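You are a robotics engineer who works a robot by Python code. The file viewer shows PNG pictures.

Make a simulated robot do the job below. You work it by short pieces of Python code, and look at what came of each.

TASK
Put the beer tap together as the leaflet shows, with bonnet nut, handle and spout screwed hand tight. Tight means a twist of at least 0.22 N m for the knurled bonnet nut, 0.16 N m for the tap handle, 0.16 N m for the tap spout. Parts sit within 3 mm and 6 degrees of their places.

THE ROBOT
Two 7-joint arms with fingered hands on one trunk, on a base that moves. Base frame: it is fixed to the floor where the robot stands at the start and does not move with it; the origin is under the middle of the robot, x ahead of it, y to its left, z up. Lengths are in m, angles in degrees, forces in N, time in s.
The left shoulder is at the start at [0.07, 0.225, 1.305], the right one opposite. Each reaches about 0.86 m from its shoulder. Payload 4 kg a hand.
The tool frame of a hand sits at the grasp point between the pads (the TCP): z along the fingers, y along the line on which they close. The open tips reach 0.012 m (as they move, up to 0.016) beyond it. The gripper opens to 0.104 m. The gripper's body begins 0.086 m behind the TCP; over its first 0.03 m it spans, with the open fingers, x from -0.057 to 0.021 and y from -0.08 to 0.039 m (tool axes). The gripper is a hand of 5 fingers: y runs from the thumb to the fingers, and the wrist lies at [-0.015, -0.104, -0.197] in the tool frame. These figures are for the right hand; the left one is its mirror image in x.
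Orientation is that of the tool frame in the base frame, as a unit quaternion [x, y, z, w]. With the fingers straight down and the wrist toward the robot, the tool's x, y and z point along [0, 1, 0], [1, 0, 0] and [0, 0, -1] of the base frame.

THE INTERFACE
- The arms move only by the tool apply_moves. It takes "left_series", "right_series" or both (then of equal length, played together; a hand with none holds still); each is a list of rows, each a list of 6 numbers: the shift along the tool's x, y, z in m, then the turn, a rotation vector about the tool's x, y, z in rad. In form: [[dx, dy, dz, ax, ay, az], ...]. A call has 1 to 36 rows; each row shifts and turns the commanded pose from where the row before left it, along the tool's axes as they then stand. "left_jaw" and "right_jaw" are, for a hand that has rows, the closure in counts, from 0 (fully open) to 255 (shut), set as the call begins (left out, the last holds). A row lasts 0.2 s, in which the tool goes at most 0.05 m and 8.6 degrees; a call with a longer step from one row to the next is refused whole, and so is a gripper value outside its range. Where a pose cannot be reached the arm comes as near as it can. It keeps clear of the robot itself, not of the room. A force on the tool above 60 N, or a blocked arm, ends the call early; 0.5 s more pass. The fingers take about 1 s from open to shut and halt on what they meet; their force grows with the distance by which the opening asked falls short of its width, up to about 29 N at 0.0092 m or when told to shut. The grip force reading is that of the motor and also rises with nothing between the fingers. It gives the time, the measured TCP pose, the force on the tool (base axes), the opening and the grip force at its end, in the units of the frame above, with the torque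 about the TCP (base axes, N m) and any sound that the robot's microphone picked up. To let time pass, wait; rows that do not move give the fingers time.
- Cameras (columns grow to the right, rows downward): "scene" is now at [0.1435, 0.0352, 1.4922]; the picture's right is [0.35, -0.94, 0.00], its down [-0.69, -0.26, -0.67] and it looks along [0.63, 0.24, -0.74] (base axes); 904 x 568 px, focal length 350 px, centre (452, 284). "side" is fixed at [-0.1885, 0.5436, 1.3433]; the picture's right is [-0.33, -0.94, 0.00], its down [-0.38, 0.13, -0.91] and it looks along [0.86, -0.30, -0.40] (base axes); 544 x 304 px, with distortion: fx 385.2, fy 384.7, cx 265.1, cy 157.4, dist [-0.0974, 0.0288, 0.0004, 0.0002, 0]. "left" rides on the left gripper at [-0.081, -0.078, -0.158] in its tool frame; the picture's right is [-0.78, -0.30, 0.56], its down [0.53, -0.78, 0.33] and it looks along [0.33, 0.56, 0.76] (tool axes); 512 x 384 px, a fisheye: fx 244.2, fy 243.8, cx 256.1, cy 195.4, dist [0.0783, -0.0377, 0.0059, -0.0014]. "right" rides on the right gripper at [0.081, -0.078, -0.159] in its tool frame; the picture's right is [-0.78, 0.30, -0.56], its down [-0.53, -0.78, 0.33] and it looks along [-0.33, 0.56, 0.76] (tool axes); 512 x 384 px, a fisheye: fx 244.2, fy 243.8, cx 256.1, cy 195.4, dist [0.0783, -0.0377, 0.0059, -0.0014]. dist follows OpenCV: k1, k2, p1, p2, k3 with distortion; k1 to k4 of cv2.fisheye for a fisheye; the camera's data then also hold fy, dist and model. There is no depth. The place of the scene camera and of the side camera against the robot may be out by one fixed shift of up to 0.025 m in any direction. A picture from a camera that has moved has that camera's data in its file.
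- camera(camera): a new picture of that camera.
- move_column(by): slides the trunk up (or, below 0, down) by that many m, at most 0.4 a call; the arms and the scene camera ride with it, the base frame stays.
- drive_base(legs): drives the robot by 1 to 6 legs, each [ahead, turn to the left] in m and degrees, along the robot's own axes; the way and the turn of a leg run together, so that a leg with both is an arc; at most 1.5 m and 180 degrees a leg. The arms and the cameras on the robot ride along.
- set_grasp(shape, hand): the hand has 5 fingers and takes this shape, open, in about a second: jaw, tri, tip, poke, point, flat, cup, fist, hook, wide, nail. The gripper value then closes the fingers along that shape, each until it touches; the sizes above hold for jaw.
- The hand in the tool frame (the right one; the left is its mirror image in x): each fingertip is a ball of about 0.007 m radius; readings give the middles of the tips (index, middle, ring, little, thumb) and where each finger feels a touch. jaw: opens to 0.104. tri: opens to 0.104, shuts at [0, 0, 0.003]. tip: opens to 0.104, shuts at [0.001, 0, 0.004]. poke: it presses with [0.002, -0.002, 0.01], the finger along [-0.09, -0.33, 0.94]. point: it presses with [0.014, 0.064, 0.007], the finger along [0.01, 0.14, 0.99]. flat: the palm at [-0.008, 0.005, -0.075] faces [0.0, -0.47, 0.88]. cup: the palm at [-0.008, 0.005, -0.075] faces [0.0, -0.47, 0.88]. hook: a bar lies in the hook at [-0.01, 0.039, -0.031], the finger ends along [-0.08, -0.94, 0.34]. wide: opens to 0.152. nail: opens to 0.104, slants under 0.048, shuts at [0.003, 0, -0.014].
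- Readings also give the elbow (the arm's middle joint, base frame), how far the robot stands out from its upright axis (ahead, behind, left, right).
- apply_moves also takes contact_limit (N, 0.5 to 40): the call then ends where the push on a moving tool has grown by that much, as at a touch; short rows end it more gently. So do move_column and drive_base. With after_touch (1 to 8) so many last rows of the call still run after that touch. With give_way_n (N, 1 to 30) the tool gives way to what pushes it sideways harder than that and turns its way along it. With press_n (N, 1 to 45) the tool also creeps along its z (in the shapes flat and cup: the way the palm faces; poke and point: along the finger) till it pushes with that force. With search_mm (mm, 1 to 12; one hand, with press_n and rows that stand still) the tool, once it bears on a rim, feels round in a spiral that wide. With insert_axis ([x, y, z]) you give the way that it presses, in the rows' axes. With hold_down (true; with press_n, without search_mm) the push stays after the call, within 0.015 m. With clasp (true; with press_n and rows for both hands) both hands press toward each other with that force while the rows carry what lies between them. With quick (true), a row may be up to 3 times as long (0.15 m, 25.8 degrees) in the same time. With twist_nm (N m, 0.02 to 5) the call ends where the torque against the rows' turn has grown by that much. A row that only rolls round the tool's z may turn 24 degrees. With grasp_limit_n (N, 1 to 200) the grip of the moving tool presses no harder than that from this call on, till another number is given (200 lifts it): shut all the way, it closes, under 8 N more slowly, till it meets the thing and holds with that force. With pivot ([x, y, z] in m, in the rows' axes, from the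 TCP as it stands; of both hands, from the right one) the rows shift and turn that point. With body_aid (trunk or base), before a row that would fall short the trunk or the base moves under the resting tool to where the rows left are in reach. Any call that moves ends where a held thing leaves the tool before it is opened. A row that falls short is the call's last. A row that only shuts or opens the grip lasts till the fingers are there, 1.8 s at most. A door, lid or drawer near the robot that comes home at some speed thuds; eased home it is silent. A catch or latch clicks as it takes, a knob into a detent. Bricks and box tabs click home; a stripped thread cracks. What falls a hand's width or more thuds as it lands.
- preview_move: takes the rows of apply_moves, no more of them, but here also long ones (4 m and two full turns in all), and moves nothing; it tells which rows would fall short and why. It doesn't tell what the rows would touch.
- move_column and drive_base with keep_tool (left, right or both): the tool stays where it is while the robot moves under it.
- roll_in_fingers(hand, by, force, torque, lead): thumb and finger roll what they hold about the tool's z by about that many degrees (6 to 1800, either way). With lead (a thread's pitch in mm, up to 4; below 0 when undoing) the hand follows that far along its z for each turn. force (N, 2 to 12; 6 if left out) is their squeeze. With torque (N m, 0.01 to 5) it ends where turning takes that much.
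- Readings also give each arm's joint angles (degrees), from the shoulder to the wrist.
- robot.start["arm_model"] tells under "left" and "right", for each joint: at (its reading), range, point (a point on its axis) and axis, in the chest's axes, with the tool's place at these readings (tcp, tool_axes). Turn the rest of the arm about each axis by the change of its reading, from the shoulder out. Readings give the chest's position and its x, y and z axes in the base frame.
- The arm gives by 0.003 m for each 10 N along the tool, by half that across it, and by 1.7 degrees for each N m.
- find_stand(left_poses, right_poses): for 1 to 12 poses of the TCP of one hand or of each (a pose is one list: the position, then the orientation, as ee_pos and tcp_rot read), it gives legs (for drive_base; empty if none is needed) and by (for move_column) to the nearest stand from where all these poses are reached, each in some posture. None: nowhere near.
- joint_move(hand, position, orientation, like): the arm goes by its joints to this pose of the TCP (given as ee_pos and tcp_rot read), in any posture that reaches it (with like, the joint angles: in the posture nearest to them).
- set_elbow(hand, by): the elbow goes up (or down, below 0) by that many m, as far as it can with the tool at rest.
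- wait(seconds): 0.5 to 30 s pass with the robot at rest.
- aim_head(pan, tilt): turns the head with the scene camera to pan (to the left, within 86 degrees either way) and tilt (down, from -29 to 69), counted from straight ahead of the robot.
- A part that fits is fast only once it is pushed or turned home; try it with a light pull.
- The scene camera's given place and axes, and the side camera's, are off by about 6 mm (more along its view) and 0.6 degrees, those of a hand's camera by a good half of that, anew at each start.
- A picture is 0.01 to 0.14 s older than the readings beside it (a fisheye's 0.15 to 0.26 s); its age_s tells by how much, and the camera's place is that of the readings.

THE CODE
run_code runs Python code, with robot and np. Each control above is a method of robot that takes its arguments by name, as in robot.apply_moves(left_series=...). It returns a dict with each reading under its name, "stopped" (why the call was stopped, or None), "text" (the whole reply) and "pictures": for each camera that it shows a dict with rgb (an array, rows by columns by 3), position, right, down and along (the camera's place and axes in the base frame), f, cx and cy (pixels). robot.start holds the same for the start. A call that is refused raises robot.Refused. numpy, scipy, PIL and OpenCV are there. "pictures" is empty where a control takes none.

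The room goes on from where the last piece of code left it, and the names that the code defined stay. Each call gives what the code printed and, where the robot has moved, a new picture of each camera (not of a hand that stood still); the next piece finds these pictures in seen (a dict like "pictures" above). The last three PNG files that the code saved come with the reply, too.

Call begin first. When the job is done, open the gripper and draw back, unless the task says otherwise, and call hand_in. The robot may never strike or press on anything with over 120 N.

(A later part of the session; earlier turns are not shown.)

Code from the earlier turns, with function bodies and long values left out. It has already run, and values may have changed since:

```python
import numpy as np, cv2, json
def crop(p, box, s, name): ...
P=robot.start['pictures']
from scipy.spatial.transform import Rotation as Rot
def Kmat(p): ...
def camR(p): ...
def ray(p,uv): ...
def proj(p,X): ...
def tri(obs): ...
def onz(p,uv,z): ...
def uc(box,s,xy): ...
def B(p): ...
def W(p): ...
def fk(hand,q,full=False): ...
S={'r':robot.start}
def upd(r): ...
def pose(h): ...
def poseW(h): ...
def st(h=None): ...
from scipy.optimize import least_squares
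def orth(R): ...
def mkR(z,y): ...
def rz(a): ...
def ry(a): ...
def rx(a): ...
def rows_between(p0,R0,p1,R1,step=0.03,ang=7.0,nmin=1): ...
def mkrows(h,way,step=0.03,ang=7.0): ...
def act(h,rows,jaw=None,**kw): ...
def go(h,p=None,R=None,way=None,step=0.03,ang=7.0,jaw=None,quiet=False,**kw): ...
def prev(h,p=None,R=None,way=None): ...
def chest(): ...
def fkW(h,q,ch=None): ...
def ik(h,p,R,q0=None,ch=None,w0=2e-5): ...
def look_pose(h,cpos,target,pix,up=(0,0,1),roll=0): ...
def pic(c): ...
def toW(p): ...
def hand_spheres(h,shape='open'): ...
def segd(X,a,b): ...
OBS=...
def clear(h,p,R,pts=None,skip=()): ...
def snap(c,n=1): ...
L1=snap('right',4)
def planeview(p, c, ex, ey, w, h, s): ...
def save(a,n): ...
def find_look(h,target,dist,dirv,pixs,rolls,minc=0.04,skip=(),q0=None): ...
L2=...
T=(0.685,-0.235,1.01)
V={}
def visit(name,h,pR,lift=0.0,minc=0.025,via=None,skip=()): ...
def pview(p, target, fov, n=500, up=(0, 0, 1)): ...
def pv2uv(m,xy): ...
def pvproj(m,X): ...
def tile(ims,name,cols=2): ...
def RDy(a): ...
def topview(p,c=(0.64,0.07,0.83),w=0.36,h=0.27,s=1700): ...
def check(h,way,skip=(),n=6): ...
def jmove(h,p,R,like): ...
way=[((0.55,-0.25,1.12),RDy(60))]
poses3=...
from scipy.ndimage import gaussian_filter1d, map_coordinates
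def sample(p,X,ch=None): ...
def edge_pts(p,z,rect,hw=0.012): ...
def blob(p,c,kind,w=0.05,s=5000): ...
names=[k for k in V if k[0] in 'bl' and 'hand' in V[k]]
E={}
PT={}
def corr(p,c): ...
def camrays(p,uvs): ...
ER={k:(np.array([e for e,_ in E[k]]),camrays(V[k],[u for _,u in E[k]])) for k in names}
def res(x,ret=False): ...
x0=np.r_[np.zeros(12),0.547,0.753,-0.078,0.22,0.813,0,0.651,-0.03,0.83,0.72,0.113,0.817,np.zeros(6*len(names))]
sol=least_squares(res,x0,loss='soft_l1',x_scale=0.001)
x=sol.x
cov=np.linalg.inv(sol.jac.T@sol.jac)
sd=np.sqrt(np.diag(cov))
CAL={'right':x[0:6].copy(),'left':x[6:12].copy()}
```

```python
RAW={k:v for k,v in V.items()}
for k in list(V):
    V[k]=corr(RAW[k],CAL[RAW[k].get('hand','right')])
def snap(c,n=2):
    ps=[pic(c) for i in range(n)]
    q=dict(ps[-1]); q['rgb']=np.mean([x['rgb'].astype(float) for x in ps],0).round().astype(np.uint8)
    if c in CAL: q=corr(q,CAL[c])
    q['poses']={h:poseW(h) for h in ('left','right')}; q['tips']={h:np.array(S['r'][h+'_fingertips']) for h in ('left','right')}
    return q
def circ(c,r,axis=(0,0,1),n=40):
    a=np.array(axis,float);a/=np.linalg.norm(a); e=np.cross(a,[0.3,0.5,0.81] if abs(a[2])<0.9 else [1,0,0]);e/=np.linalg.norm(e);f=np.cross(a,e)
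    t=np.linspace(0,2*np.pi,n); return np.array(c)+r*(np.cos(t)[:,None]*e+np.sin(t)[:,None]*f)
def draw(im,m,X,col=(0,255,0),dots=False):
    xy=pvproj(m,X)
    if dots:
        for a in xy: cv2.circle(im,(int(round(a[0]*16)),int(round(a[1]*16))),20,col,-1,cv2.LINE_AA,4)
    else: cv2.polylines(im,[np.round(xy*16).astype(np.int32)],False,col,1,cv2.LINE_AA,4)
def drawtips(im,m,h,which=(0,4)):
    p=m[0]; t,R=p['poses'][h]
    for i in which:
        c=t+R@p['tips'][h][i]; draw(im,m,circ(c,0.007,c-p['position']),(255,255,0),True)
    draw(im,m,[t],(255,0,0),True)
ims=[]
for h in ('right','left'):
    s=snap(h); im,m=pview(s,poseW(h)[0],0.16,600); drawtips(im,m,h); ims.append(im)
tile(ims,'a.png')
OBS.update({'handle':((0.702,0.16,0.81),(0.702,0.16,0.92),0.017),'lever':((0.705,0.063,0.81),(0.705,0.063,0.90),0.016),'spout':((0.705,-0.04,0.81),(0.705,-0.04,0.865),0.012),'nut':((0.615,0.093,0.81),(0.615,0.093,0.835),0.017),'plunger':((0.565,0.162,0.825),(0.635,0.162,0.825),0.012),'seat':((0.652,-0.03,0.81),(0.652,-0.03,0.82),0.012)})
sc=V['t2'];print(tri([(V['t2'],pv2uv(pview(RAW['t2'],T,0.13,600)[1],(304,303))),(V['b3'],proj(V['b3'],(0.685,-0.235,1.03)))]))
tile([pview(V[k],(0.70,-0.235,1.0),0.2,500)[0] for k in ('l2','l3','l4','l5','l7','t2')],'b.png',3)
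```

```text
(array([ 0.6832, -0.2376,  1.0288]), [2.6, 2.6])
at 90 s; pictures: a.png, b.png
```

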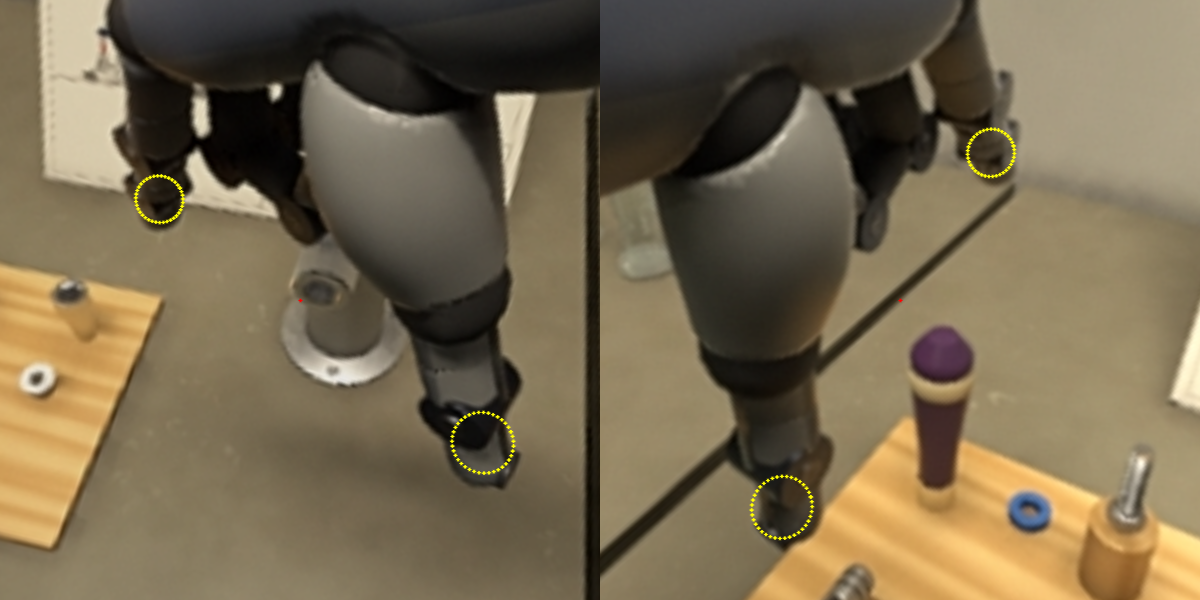

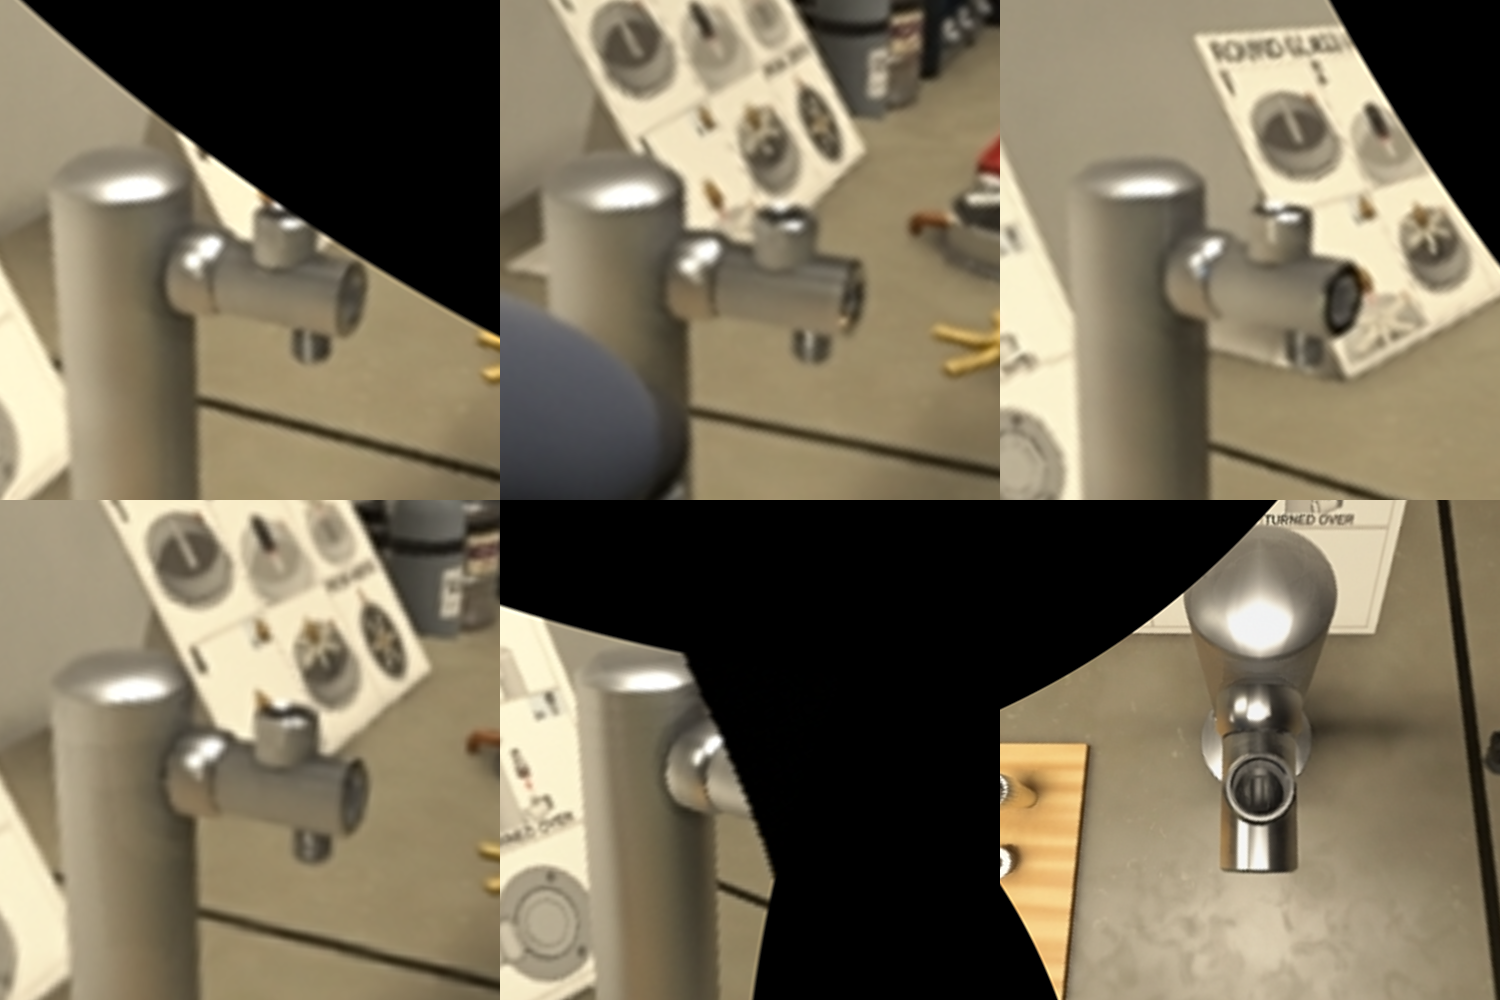

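```python
OBS.update({'column':((0.758,-0.237,0.80),(0.758,-0.237,1.02),0.029),'faucet':((0.74,-0.237,0.99),(0.665,-0.237,0.99),0.017),'neck':((0.684,-0.237,0.99),(0.684,-0.237,1.012),0.012),'stub':((0.673,-0.237,0.99),(0.673,-0.237,0.962),0.008)})
def clear(h,p,R,pts=None,skip=()):
    s=hand_spheres(h); X=p+s[:,:3]@R.T; rad=s[:,3]
    if pts is not None:
        ex=[pts[3]+(pts[5]-pts[3])*t for t in np.linspace(0,1,8)]
        X=np.vstack([X,ex]); rad=np.r_[rad,[0.05]*8]
    out={'table':float(np.min(np.where(X[:,0]>0.42,X[:,2]-0.808,9)-rad))}
    for k,(a,b,r) in OBS.items():
        if k not in skip: out[k]=float(np.min(segd(X,a,b)-rad-r))
    Y=X.copy(); vv=np.clip(X[:,1],-0.355,0.08); dv=X[:,1]-vv; Y[:,1]=0
    out['leaflet']=float(np.min(np.hypot(segd(Y,(0.86,0,0.80),(1.03,0,1.07)),dv)-rad))
    out['glasses']=float(np.min(np.linalg.norm(X-np.clip(X,[0.74,0.33,0.8],[1.0,0.72,0.97]),axis=1)-rad))
    if 'other' not in skip:
        o='left' if h=='right' else 'right'; po,Ro=poseW(o); so=hand_spheres(o); Xo=po+so[:,:3]@Ro.T; ro=so[:,3]
        pp=fkW(o,S['r'][o+'_joint angles'])[2]; Xo=np.vstack([Xo,[pp[3]+(pp[5]-pp[3])*t for t in np.linspace(0,1,8)]]); ro=np.r_[ro,[0.05]*8]
        out['other']=float(np.min(np.linalg.norm(X[:,None]-Xo[None],axis=2)-rad[:,None]-ro[None]))
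    return {k:round(v,3) for k,v in sorted(out.items(),key=lambda kv:kv[1]) [:4] if k not in skip}
def ikm(h,p,R,ch=None):
    best=None
    for q0 in (S['r'][h+'_joint angles'],[40,40,-40,100,40,-50,0],[20,20,-20,100,-40,-30,90],[20,20,-20,100,90,-30,-90],[80,40,-90,100,20,-30,60]):
        q,e,pts=ik(h,p,R,q0,ch)
        if e<1e-3: return q,e,pts
    return q,e,pts
def find_look(h,target,dist,dirv,pixs,rolls,minc=0.04,skip=()):
    out=[]
    dirv=np.array(dirv,float);dirv/=np.linalg.norm(dirv)
    for pix in pixs:
        for roll in rolls:
            p,R=look_pose(h,np.array(target)+dist*dirv,target,pix,roll=roll,up=(0,0,1) if abs(dirv[2])<0.9 else (1,0,0))
            c=clear(h,p,R,skip=skip)
            if min(c.values())<minc: continue
            q,e,pts=ikm(h,p,R)
            c=clear(h,p,R,pts,skip=skip)
            if e<1e-3 and min(c.values())>=minc:
                out.append((p,R)); print(len(out)-1,pix,roll,p.round(3),R[:,2].round(2),R[:,1].round(2),q.round(),c)
    return out
way=[((0.52,-0.42,1.12),RDy(20))]
if check('right',way)>0.04: go('right',way=way)
T=np.array([0.675,-0.237,0.995])
print('side'); o1=find_look('left',T,0.18,(-0.1,1,0.05),[(340,200),(380,140),(270,80),(400,260)],range(-180,180,30),minc=0.035)
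print('front'); o2=find_look('left',(0.652,-0.237,0.99),0.17,(-1,0.15,0.0),[(340,200),(380,140),(270,80)],range(-180,180,30),minc=0.035)
```

```text
clearance {'neck': 0.101, 'faucet': 0.108, 'stub': 0.12, 'column': 0.13} reach ok
right W [ 0.5176 -0.42    1.1189] z [ 0.006  0.005 -1.   ] y [0.94  0.342 0.007] F [0.3 0.7 0.5] M [-0.005  0.013 -0.01 ] w 0.1037 gf 0.0 q [22.9, 118.2, -39.6, 123.0, -66.6, 28.2, 168.8]
  t 94.2 stopped None chest [ 0.119  -0.0013  1.3019] base [0.107, 0.0503, 24.9] {}
side
0 (340, 200) -180 [ 0.614 -0.248  1.026] [ 0.36 -0.89  0.27] [-0.43 -0.41 -0.8 ] [ 17. -20. -22.  79.  56. -68. 145.] {'faucet': 0.05, 'neck': 0.057, 'stub': 0.065, 'column': 0.092}
1 (340, 200) -150 [ 0.607 -0.247  0.991] [ 0.17 -0.92  0.36] [ 0.03 -0.36 -0.93] [ 17. -12. -33.  76.  63. -51. 115.] {'stub': 0.05, 'faucet': 0.05, 'neck': 0.066, 'column': 0.104}
2 (340, 200) -120 [ 0.617 -0.244  0.957] [-0.04 -0.94  0.35] [ 0.48 -0.32 -0.81] [ 20. -10. -35.  65.  78. -39.  72.] {'stub': 0.039, 'faucet': 0.052, 'table': 0.057, 'column': 0.062}
3 (340, 200) 150 [ 0.638 -0.247  1.053] [ 0.48 -0.87  0.09] [-0.75 -0.46 -0.47] [ 59.   8. -83.  74. -45.  28. -15.] {'neck': 0.05, 'faucet': 0.053, 'column': 0.059, 'stub': 0.068}
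4 (380, 140) -180 [ 0.583 -0.228  1.066] [ 0.21 -0.85  0.48] [-0.48 -0.51 -0.71] [ 16. -19. -18.  80.  72. -77. 134.] {'faucet': 0.081, 'stub': 0.098, 'neck': 0.101, 'spout': 0.104}
5 (380, 140) -150 [ 0.56  -0.228  1.011] [-0.07 -0.88  0.47] [-0.07 -0.47 -0.88] [ 15. -14. -24.  77.  72. -70. 101.] {'faucet': 0.079, 'stub': 0.089, 'neck': 0.102, 'spout': 0.105}
6 (380, 140) -120 [ 0.567 -0.224  0.952] [-0.3  -0.9   0.32] [ 0.38 -0.42 -0.82] [ 17. -13. -24.  67.  72. -64.  65.] {'table': 0.053, 'stub': 0.074, 'faucet': 0.079, 'lever': 0.094}
7 (380, 140) 120 [ 0.688 -0.22   1.109] [ 0.59 -0.8   0.11] [-0.8  -0.59  0.09] [  92.   -4. -140.   67. -100.  -60.  117.] {'column': 0.063, 'neck': 0.082, 'faucet': 0.092, 'stub': 0.103}
8 (380, 140) 150 [ 0.63  -0.225  1.102] [ 0.45 -0.82  0.35] [-0.75 -0.56 -0.36] [ 48.   9. -68.  77. -39.  36. -32.] {'faucet': 0.086, 'neck': 0.091, 'stub': 0.101, 'column': 0.101}
9 (270, 80) -180 [ 0.664 -0.22   1.113] [ 0.57 -0.54  0.62] [-0.25 -0.83 -0.49] [  78.    3. -122.   79.  -83.  -46.   27.] {'neck': 0.043, 'faucet': 0.044, 'stub': 0.056, 'column': 0.081}
10 (270, 80) -150 [ 0.607 -0.225  1.093] [ 0.18 -0.59  0.79] [ 0.02 -0.8  -0.6 ] [ 13. -20. -20.  74.  93. -57.  91.] {'faucet': 0.038, 'neck': 0.053, 'stub': 0.054, 'other': 0.1}
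11 (400, 260) -180 [ 0.57  -0.233  0.99 ] [ 0.14 -0.99  0.04] [-0.54 -0.12 -0.83] [ 20. -20. -21.  79.  50. -87. 147.] {'faucet': 0.054, 'neck': 0.066, 'stub': 0.07, 'spout': 0.109}
12 (400, 260) -150 [ 0.586 -0.228  0.939] [ 0.09 -0.99  0.05] [-0.06 -0.06 -1.  ] [ 16. -14. -29.  78.  44. -69. 123.] {'faucet': 0.05, 'table': 0.054, 'stub': 0.067, 'neck': 0.074}
13 (400, 260) 120 [ 0.617 -0.233  1.083] [ 0.2  -0.98 -0.04] [-0.98 -0.2   0.06] [ 61.   2. -76.  56. -27.  63.  -3.] {'neck': 0.048, 'column': 0.064, 'faucet': 0.065, 'stub': 0.074}
14 (400, 260) 150 [ 0.581 -0.234  1.043] [ 0.18 -0.98  0.01] [-0.88 -0.17 -0.44] [ 62.   7. -85.  71. -40.  48. -19.] {'neck': 0.056, 'faucet': 0.06, 'stub': 0.072, 'column': 0.096}
front
0 (340, 200) 0 [ 0.674 -0.178  0.959] [ 0.86 -0.4  -0.31] [0.47 0.4  0.78] [ 40.  -9. -97.  59. -63. -81. 147.] {'faucet': 0.048, 'stub': 0.05, 'column': 0.052, 'neck': 0.053}
1 (340, 200) 30 [ 0.675 -0.171  0.994] [ 0.89 -0.21 -0.41] [ 0.41 -0.05  0.91] [ 44.  -3. -96.  73. -61. -77. 110.] {'neck': 0.043, 'column': 0.043, 'faucet': 0.05, 'stub': 0.059}
2 (340, 200) 60 [ 0.673 -0.182  1.028] [ 0.92  0.   -0.39] [ 0.34 -0.5   0.79] [ 49.  -2. -95.  81. -53. -73.  74.] {'neck': 0.038, 'column': 0.042, 'faucet': 0.053, 'stub': 0.065}
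3 (340, 200) 90 [ 0.669 -0.208  1.052] [ 0.95  0.18 -0.27] [ 0.29 -0.84  0.46] [ 56.  -8. -98.  81. -39. -73.  41.] {'neck': 0.04, 'column': 0.049, 'faucet': 0.056, 'stub': 0.066}
4 (340, 200) 120 [ 0.664 -0.243  1.059] [ 0.96  0.27 -0.08] [ 0.27 -0.96  0.01] [  62.  -17. -103.   74.  -24.  -74.   13.] {'neck': 0.049, 'faucet': 0.058, 'column': 0.062, 'stub': 0.068}
5 (380, 140) -30 [ 0.647 -0.192  0.884] [ 0.78 -0.49 -0.39] [0.61 0.72 0.33] [ 31. -16. -89.  50. -55. -78. 169.] {'table': 0.043, 'spout': 0.061, 'column': 0.068, 'seat': 0.077}
6 (380, 140) 0 [ 0.654 -0.146  0.92 ] [ 0.82 -0.24 -0.52] [0.57 0.45 0.69] [ 34.  -7. -90.  66. -56. -85. 134.] {'spout': 0.059, 'table': 0.061, 'faucet': 0.084, 'column': 0.088}
7 (380, 140) 30 [ 0.658 -0.123  0.975] [ 0.86  0.03 -0.51] [0.51 0.04 0.86] [ 40.  -3. -92.  77. -56. -89. 100.] {'faucet': 0.085, 'neck': 0.085, 'column': 0.087, 'stub': 0.095}
8 (380, 140) 60 [ 0.656 -0.131  1.034] [ 0.89  0.26 -0.36] [ 0.44 -0.4   0.8 ] [ 47.  -4. -96.  83. -53. -91.  67.] {'neck': 0.076, 'column': 0.078, 'faucet': 0.086, 'stub': 0.096}
9 (380, 140) 90 [ 0.651 -0.166  1.081] [ 0.91  0.39 -0.12] [ 0.39 -0.75  0.53] [  55.   -9. -100.   82.  -47.  -91.   38.] {'neck': 0.072, 'column': 0.078, 'faucet': 0.088, 'stub': 0.097}
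10 (380, 140) 120 [ 0.643 -0.22   1.104] [0.91 0.38 0.16] [ 0.37 -0.92  0.11] [  61.  -18. -106.   75.  -37.  -88.   13.] {'neck': 0.075, 'column': 0.086, 'faucet': 0.09, 'other': 0.091}
11 (270, 80) 30 [ 0.648 -0.169  0.893] [ 0.54 -0.2  -0.82] [ 0.83 -0.07  0.56] [ 36.  -2. -83.  77. -36. -66.  95.] {'table': 0.041, 'column': 0.041, 'faucet': 0.043, 'stub': 0.044}
12 (270, 80) 60 [ 0.654 -0.13   0.939] [ 0.6   0.22 -0.77] [ 0.79 -0.35  0.51] [ 43.  -3. -87.  82. -29. -83.  65.] {'faucet': 0.043, 'neck': 0.049, 'stub': 0.052, 'column': 0.057}
13 (270, 80) 90 [ 0.656 -0.119  0.999] [ 0.65  0.56 -0.51] [ 0.75 -0.57  0.33] [ 52.  -9. -93.  80. -25. -97.  40.] {'neck': 0.041, 'faucet': 0.043, 'stub': 0.053, 'column': 0.054}
at 94 s; pictures: scene, right, side
```

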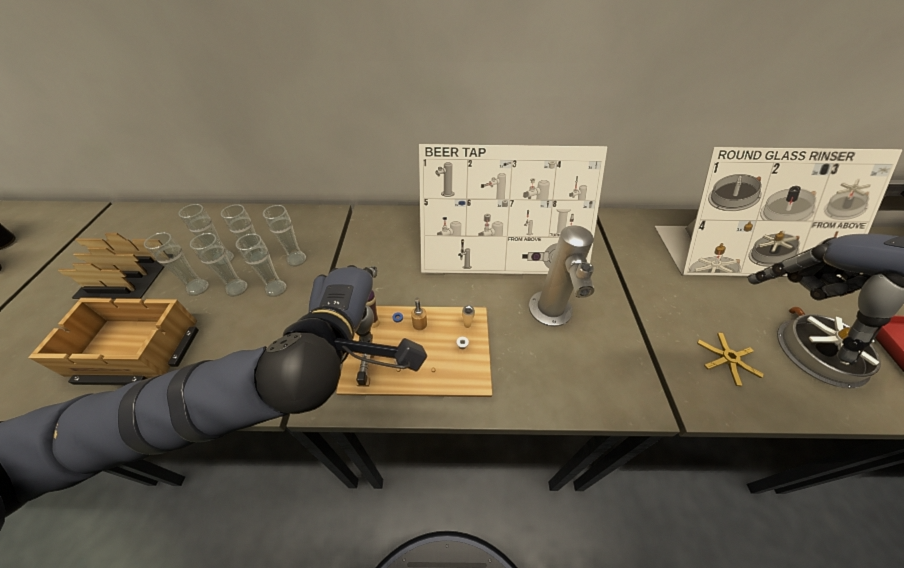

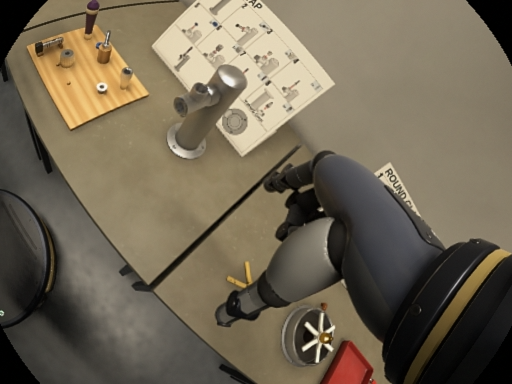

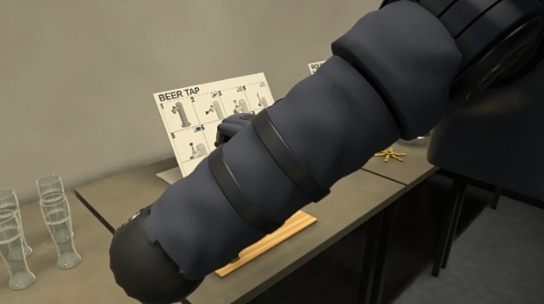

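```python
visit('f1','left',o2[8],via=[((0.60,0.03,1.08),None)])
RAW['f1']=V['f1']
tile([pview(V['f1'],(0.652,-0.237,0.99),0.1,700)[0]],'a.png',1)
print('side'); o1=find_look('left',T,0.17,(-0.15,1,0.1),[(450,100),(470,190),(430,290),(350,50)],range(-90,91,30),minc=0.04)
```

```text
clearance {'neck': 0.076, 'column': 0.078, 'faucet': 0.086, 'stub': 0.096} reach ok
left W [ 0.6566 -0.1316  1.0341] z [ 0.894  0.265 -0.362] y [ 0.444 -0.401  0.801] F [-0.6 -0.9  0.2] M [ 0.022  0.023 -0.03 ] w 0.1041 gf 0.1 q [47.1, -4.8, -96.2, 81.6, -53.3, -91.3, 67.9]
  t 97.0 stopped None chest [0.1194 0.0005 1.3046] base [0.107, 0.0503, 24.9] {}
side
0 (450, 100) 30 [ 0.822 -0.162  1.001] [ 0.55 -0.64 -0.53] [ 0.26 -0.48  0.84] [ 56.  -1. -74.  39.  24.  26.  25.] {'column': 0.048, 'lever': 0.06, 'faucet': 0.088, 'handle': 0.096}
1 (450, 100) 60 [ 0.802 -0.173  1.079] [ 0.72 -0.65 -0.25] [-0.2  -0.54  0.81] [  79.   -2. -130.   49.  -85.  -55.  160.] {'column': 0.068, 'lever': 0.092, 'faucet': 0.102, 'spout': 0.116}
2 (450, 100) 90 [ 0.746 -0.187  1.135] [ 0.73 -0.68  0.08] [-0.6  -0.58  0.56] [  85.   -0. -133.   61.  -90.  -66.  132.] {'column': 0.082, 'spout': 0.114, 'lever': 0.118, 'faucet': 0.12}
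3 (470, 190) 30 [ 0.809 -0.18   1.038] [ 0.47 -0.83 -0.29] [ 0.18 -0.23  0.96] [ 57. -13. -68.  14.  17.  54.  37.] {'lever': 0.04, 'column': 0.043, 'faucet': 0.066, 'spout': 0.08}
4 (470, 190) 90 [ 0.708 -0.205  1.14 ] [ 0.48 -0.87  0.11] [-0.73 -0.33  0.59] [  85.   -7. -142.   49.  -98.  -80.  153.] {'column': 0.061, 'faucet': 0.1, 'neck': 0.105, 'spout': 0.112}
5 (430, 290) 90 [ 0.657 -0.232  1.121] [ 0.14 -0.99 -0.02] [-0.8  -0.13  0.59] [ 64.  -9. -81.  30.   0.  80.  10.] {'column': 0.047, 'neck': 0.056, 'faucet': 0.07, 'stub': 0.084}
at 98 s; pictures: scene, left, side, a.png
```

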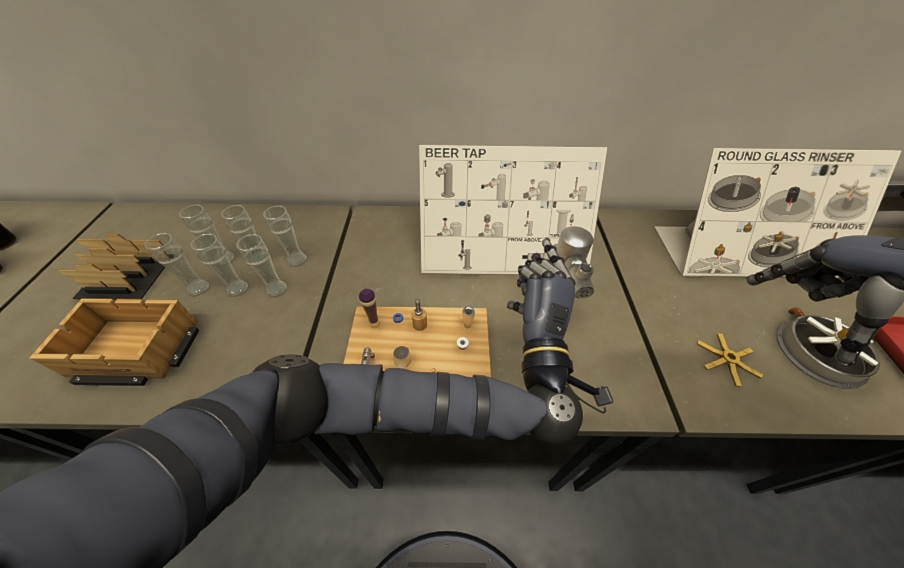

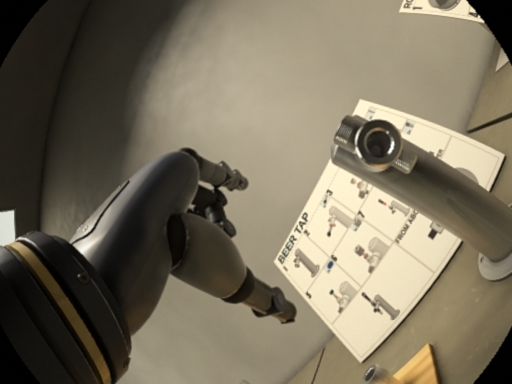

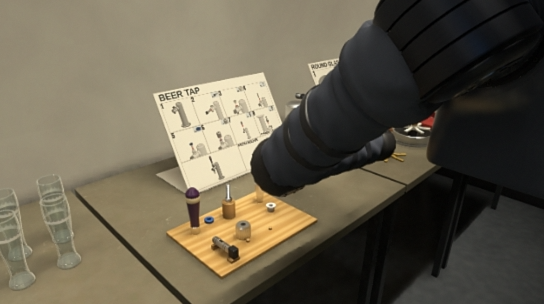

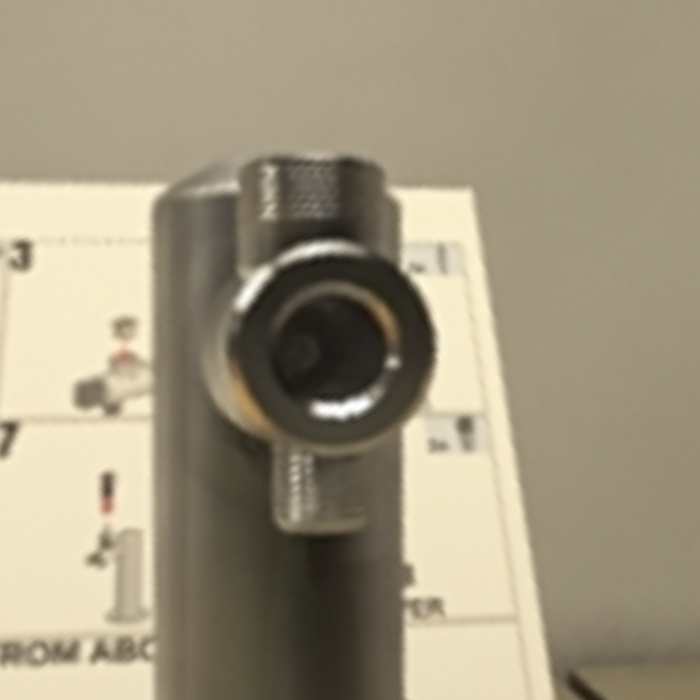

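```python
print('side'); o1=find_look('left',T,0.21,(-0.35,1,0.12),[(440,100),(460,190),(350,50)],range(-30,121,25),minc=0.06)
```

```text
side
0 (440, 100) 20 [ 0.786 -0.101  0.974] [ 0.54 -0.56 -0.63] [ 0.49 -0.4   0.77] [  64.   14. -103.   66.  -72.  -28.  153.] {'lever': 0.064, 'spout': 0.069, 'column': 0.077, 'handle': 0.086}
1 (440, 100) 45 [ 0.788 -0.109  1.04 ] [ 0.74 -0.51 -0.44] [ 0.14 -0.53  0.84] [  73.   14. -113.   71.  -75.  -41.  141.] {'column': 0.076, 'lever': 0.094, 'handle': 0.107, 'faucet': 0.112}
2 (440, 100) 70 [ 0.763 -0.125  1.099] [ 0.84 -0.5  -0.19] [-0.22 -0.64  0.73] [  80.   13. -119.   77.  -79.  -51.  124.] {'column': 0.095, 'lever': 0.122, 'neck': 0.132, 'faucet': 0.133}
3 (440, 100) 95 [ 0.716 -0.146  1.141] [ 0.84 -0.54  0.08] [-0.51 -0.71  0.48] [  86.   12. -125.   83.  -83.  -57.  105.] {'column': 0.124, 'neck': 0.133, 'lever': 0.135, 'spout': 0.141}
4 (440, 100) 120 [ 0.656 -0.169  1.157] [ 0.72 -0.61  0.33] [-0.67 -0.73  0.13] [  91.    9. -131.   89.  -88.  -61.   84.] {'lever': 0.133, 'neck': 0.137, 'spout': 0.14, 'column': 0.143}
5 (460, 190) 45 [ 0.769 -0.133  1.074] [ 0.64 -0.73 -0.23] [-0.02 -0.32  0.95] [  77.    7. -125.   62.  -84.  -61.  167.] {'lever': 0.068, 'column': 0.084, 'handle': 0.089, 'faucet': 0.102}
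6 (460, 190) 70 [ 0.732 -0.152  1.119] [ 0.67 -0.74 -0.07] [-0.4  -0.43  0.81] [  84.    6. -131.   68.  -89.  -67.  149.] {'column': 0.083, 'lever': 0.101, 'faucet': 0.111, 'handle': 0.117}
7 (460, 190) 95 [ 0.679 -0.173  1.142] [ 0.62 -0.78  0.09] [-0.7  -0.5   0.51] [  91.    4. -137.   76.  -94.  -69.  128.] {'column': 0.097, 'neck': 0.12, 'faucet': 0.127, 'lever': 0.133}
8 (460, 190) 120 [ 0.621 -0.193  1.14 ] [ 0.52 -0.83  0.21] [-0.85 -0.51  0.12] [  94.    4. -136.   83. -103.  -62.  107.] {'neck': 0.121, 'column': 0.121, 'lever': 0.132, 'faucet': 0.135}
9 (350, 50) 120 [ 0.719 -0.154  1.131] [ 0.93 -0.33  0.14] [-0.35 -0.93  0.12] [  84.   12. -118.   90.  -63.  -47.   60.] {'column': 0.086, 'neck': 0.096, 'faucet': 0.112, 'stub': 0.121}
at 98 s; pictures: none, as the robot has not moved
```

```python
OBSPOSE=o1[1]
visit('s1','left',o1[1],via=[((0.68,-0.09,1.07),None)])
p,R=look_pose('left',T+np.array([-0.03,0.2,-0.005]),T,(440,100),roll=55)
visit('s2','left',(p,R))
tile([pview(V[k],T,0.14,700)[0] for k in ('s1','s2') if k in V],'a.png')
```

```text
clearance {'column': 0.076, 'neck': 0.085, 'lever': 0.094, 'faucet': 0.095} reach ok
left W [ 0.786  -0.1093  1.0398] z [ 0.738 -0.509 -0.444] y [ 0.138 -0.53   0.837] F [ 0.2 -0.2 -0.3] M [0.004 0.031 0.   ] w 0.1041 gf 0.0 q [61.9, 16.5, -93.3, 71.1, -88.0, -29.7, 137.2]
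  t 99.8 stopped None chest [0.1187 0.0002 1.3046] base [0.107, 0.0503, 24.9] {}
clearance {'lever': 0.051, 'column': 0.071, 'handle': 0.075, 'spout': 0.098} reach ok
left W [ 0.8042 -0.1331  1.0533] z [ 0.692 -0.681 -0.24 ] y [-0.141 -0.455  0.879] F [-0.6  0.5  0. ] M [-0.013 -0.027  0.02 ] w 0.1041 gf 0.1 q [66.6, 5.7, -106.2, 46.3, -113.3, -50.8, 170.7]
  t 101.5 stopped None chest [0.1168 0.0003 1.3052] base [0.107, 0.0503, 24.9] {}
at 102 s; pictures: scene, left, side, a.png
```

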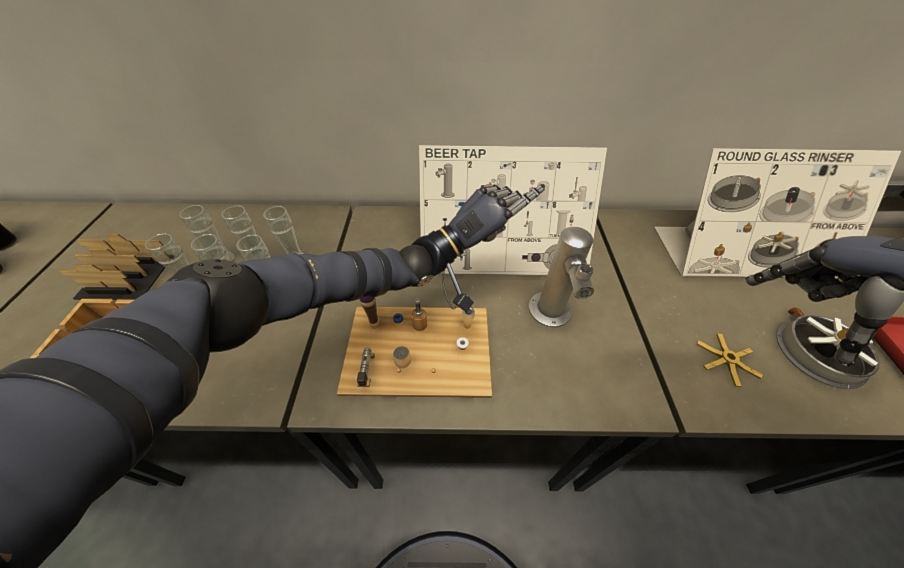

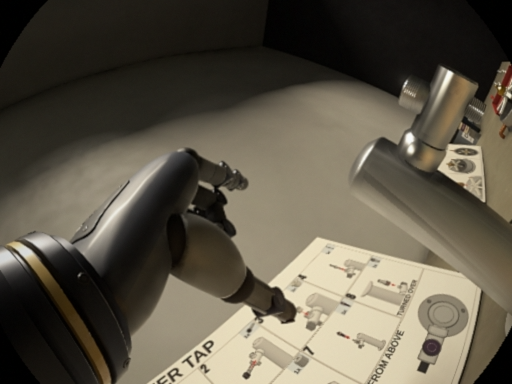

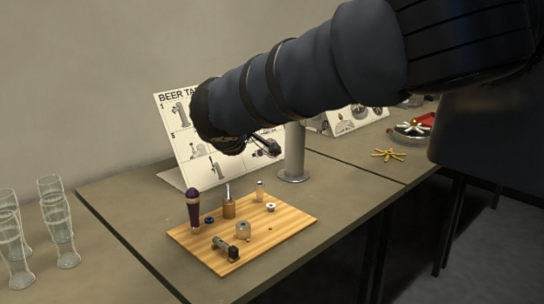

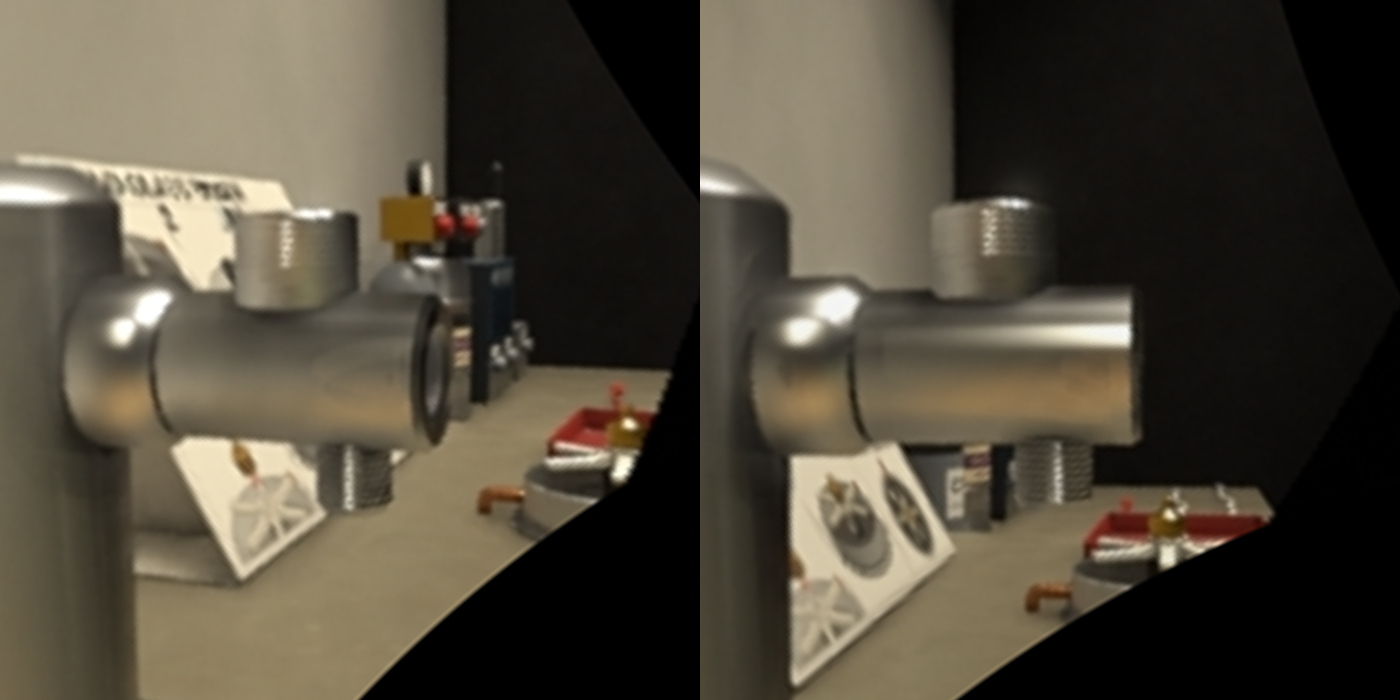

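```python
To=(0.685,-0.235,1.01)
m1=pview(V['s1'],T,0.14,700)[1]; m2=pview(V['s2'],T,0.14,700)[1]; mf=pview(V['f1'],(0.652,-0.237,0.99),0.1,700)[1]
mt2=pview(RAW['t2'],To,0.13,600)[1]; mt4=pview(RAW['t4'],To,0.13,600)[1]
def ob(m,xy,p=None): return (p or m[0], pv2uv(m,xy))
NECK,e=tri([ob(m1,(298,212)),ob(m2,(294.5,205)),ob(mf,(312.5,164)),ob(mt2,(304,303),V['t2']),ob(mt4,(308,293),V['t4'])]); print('neck',NECK,e)
BORE,e=tri([ob(m1,(431,370)),ob(m2,(439,364)),ob(mf,(334,352))]); print('bore',BORE,e)
STUB,e=tri([ob(m1,(355,507)),ob(m2,(355,499)),ob(mf,(320,529))]); print('stub',STUB,e)
def tapdraw(im,m):
    draw(im,m,circ(NECK,0.012),dots=True); draw(im,m,circ(BORE,0.015,(1,0,0)),(255,0,0),True); draw(im,m,circ(BORE+[0.052,0,0],0.015,(1,0,0)),(255,0,0),True); draw(im,m,circ(STUB,0.0075),(0,255,255),True)
ims=[]
for k in ('s1','s2','f1','t2','t4','l4'):
    im,m=pview(V[k],T,0.11,500); tapdraw(im,m); ims.append(im)
tile(ims,'a.png',3)
```

```text
neck [ 0.6838 -0.2366  1.0225] [1.9, 2.9, 1.5, 2.8, 2.3]
bore [ 0.6576 -0.2355  0.9913] [0.8, 1.0, 1.6]
stub [ 0.6735 -0.2356  0.9633] [0.1, 2.2, 2.2]
at 102 s; pictures: a.png
```

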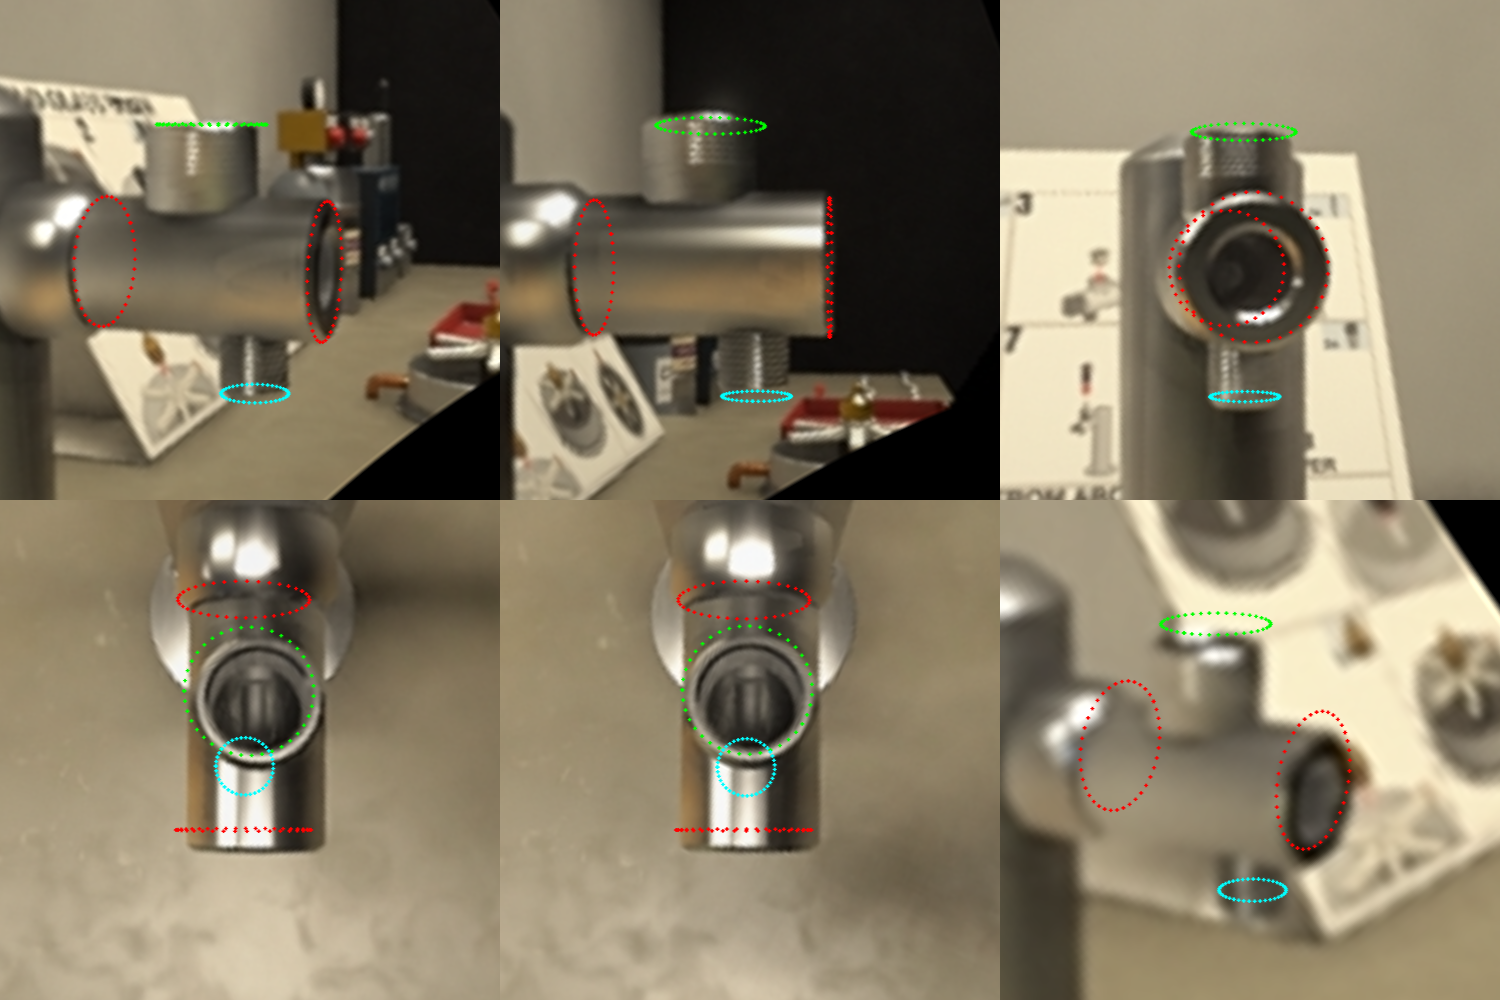

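```python
def uncorr(p,c):
    R2=camR(p); R=R2@Rot.from_rotvec(c[3:]).as_matrix().T; q=dict(p); q['position']=p['position']-R@c[:3]; q['right'],q['down'],q['along']=R.T; return q
for k in ('f1','s1','s2'): RAW[k]=uncorr(V[k],CAL['left'])
for k,v in (('L1',L1),('L2',L2),('r0',toW(P['right']))): RAW[k]=dict(v,hand='right'); V[k]=corr(RAW[k],CAL['right'])
RAW['l0']=dict(toW(P['left']),hand='left'); V['l0']=corr(RAW['l0'],CAL['left'])
TL,e=tri([(V['L1'],uc((0,0),2.5,(416,129))),(V['l7'],(256,75)),(V['f1'],(275,264))]); print(TL,e)
BL,e=tri([(V['L1'],uc((0,0),2.5,(70,530))),(V['l7'],(337,190)),(V['f1'],(361,362))]); print(BL,e)
BR,e=tri([(V['L1'],uc((0,0),2.5,(570,878))),(V['L2'],(115,293)),(V['f1'],(504,154))]); print(BR,e)
lex=(BR-BL)/np.linalg.norm(BR-BL); ley=BL-TL; ley-=lex*(ley@lex); ley/=np.linalg.norm(ley); lc=(TL+BR)/2
keys=[k for k in V if 'hand' in RAW[k]]
ims=[]
for k in keys:
    im=planeview(V[k],lc,lex,ley,0.46,0.36,600); cv2.putText(im,k,(3,14),0,0.5,(255,0,0)); ims.append(im)
tile(ims,'a.png',5)
```

```text
[1.0197 0.0692 1.0581] [2.7, 1.4, 3.4]
[0.868  0.0678 0.8011] [0.8, 2.5, 2.0]
[ 0.8651 -0.3495  0.8067] [0.6, 0.1, 0.6]
at 102 s; pictures: a.png
```

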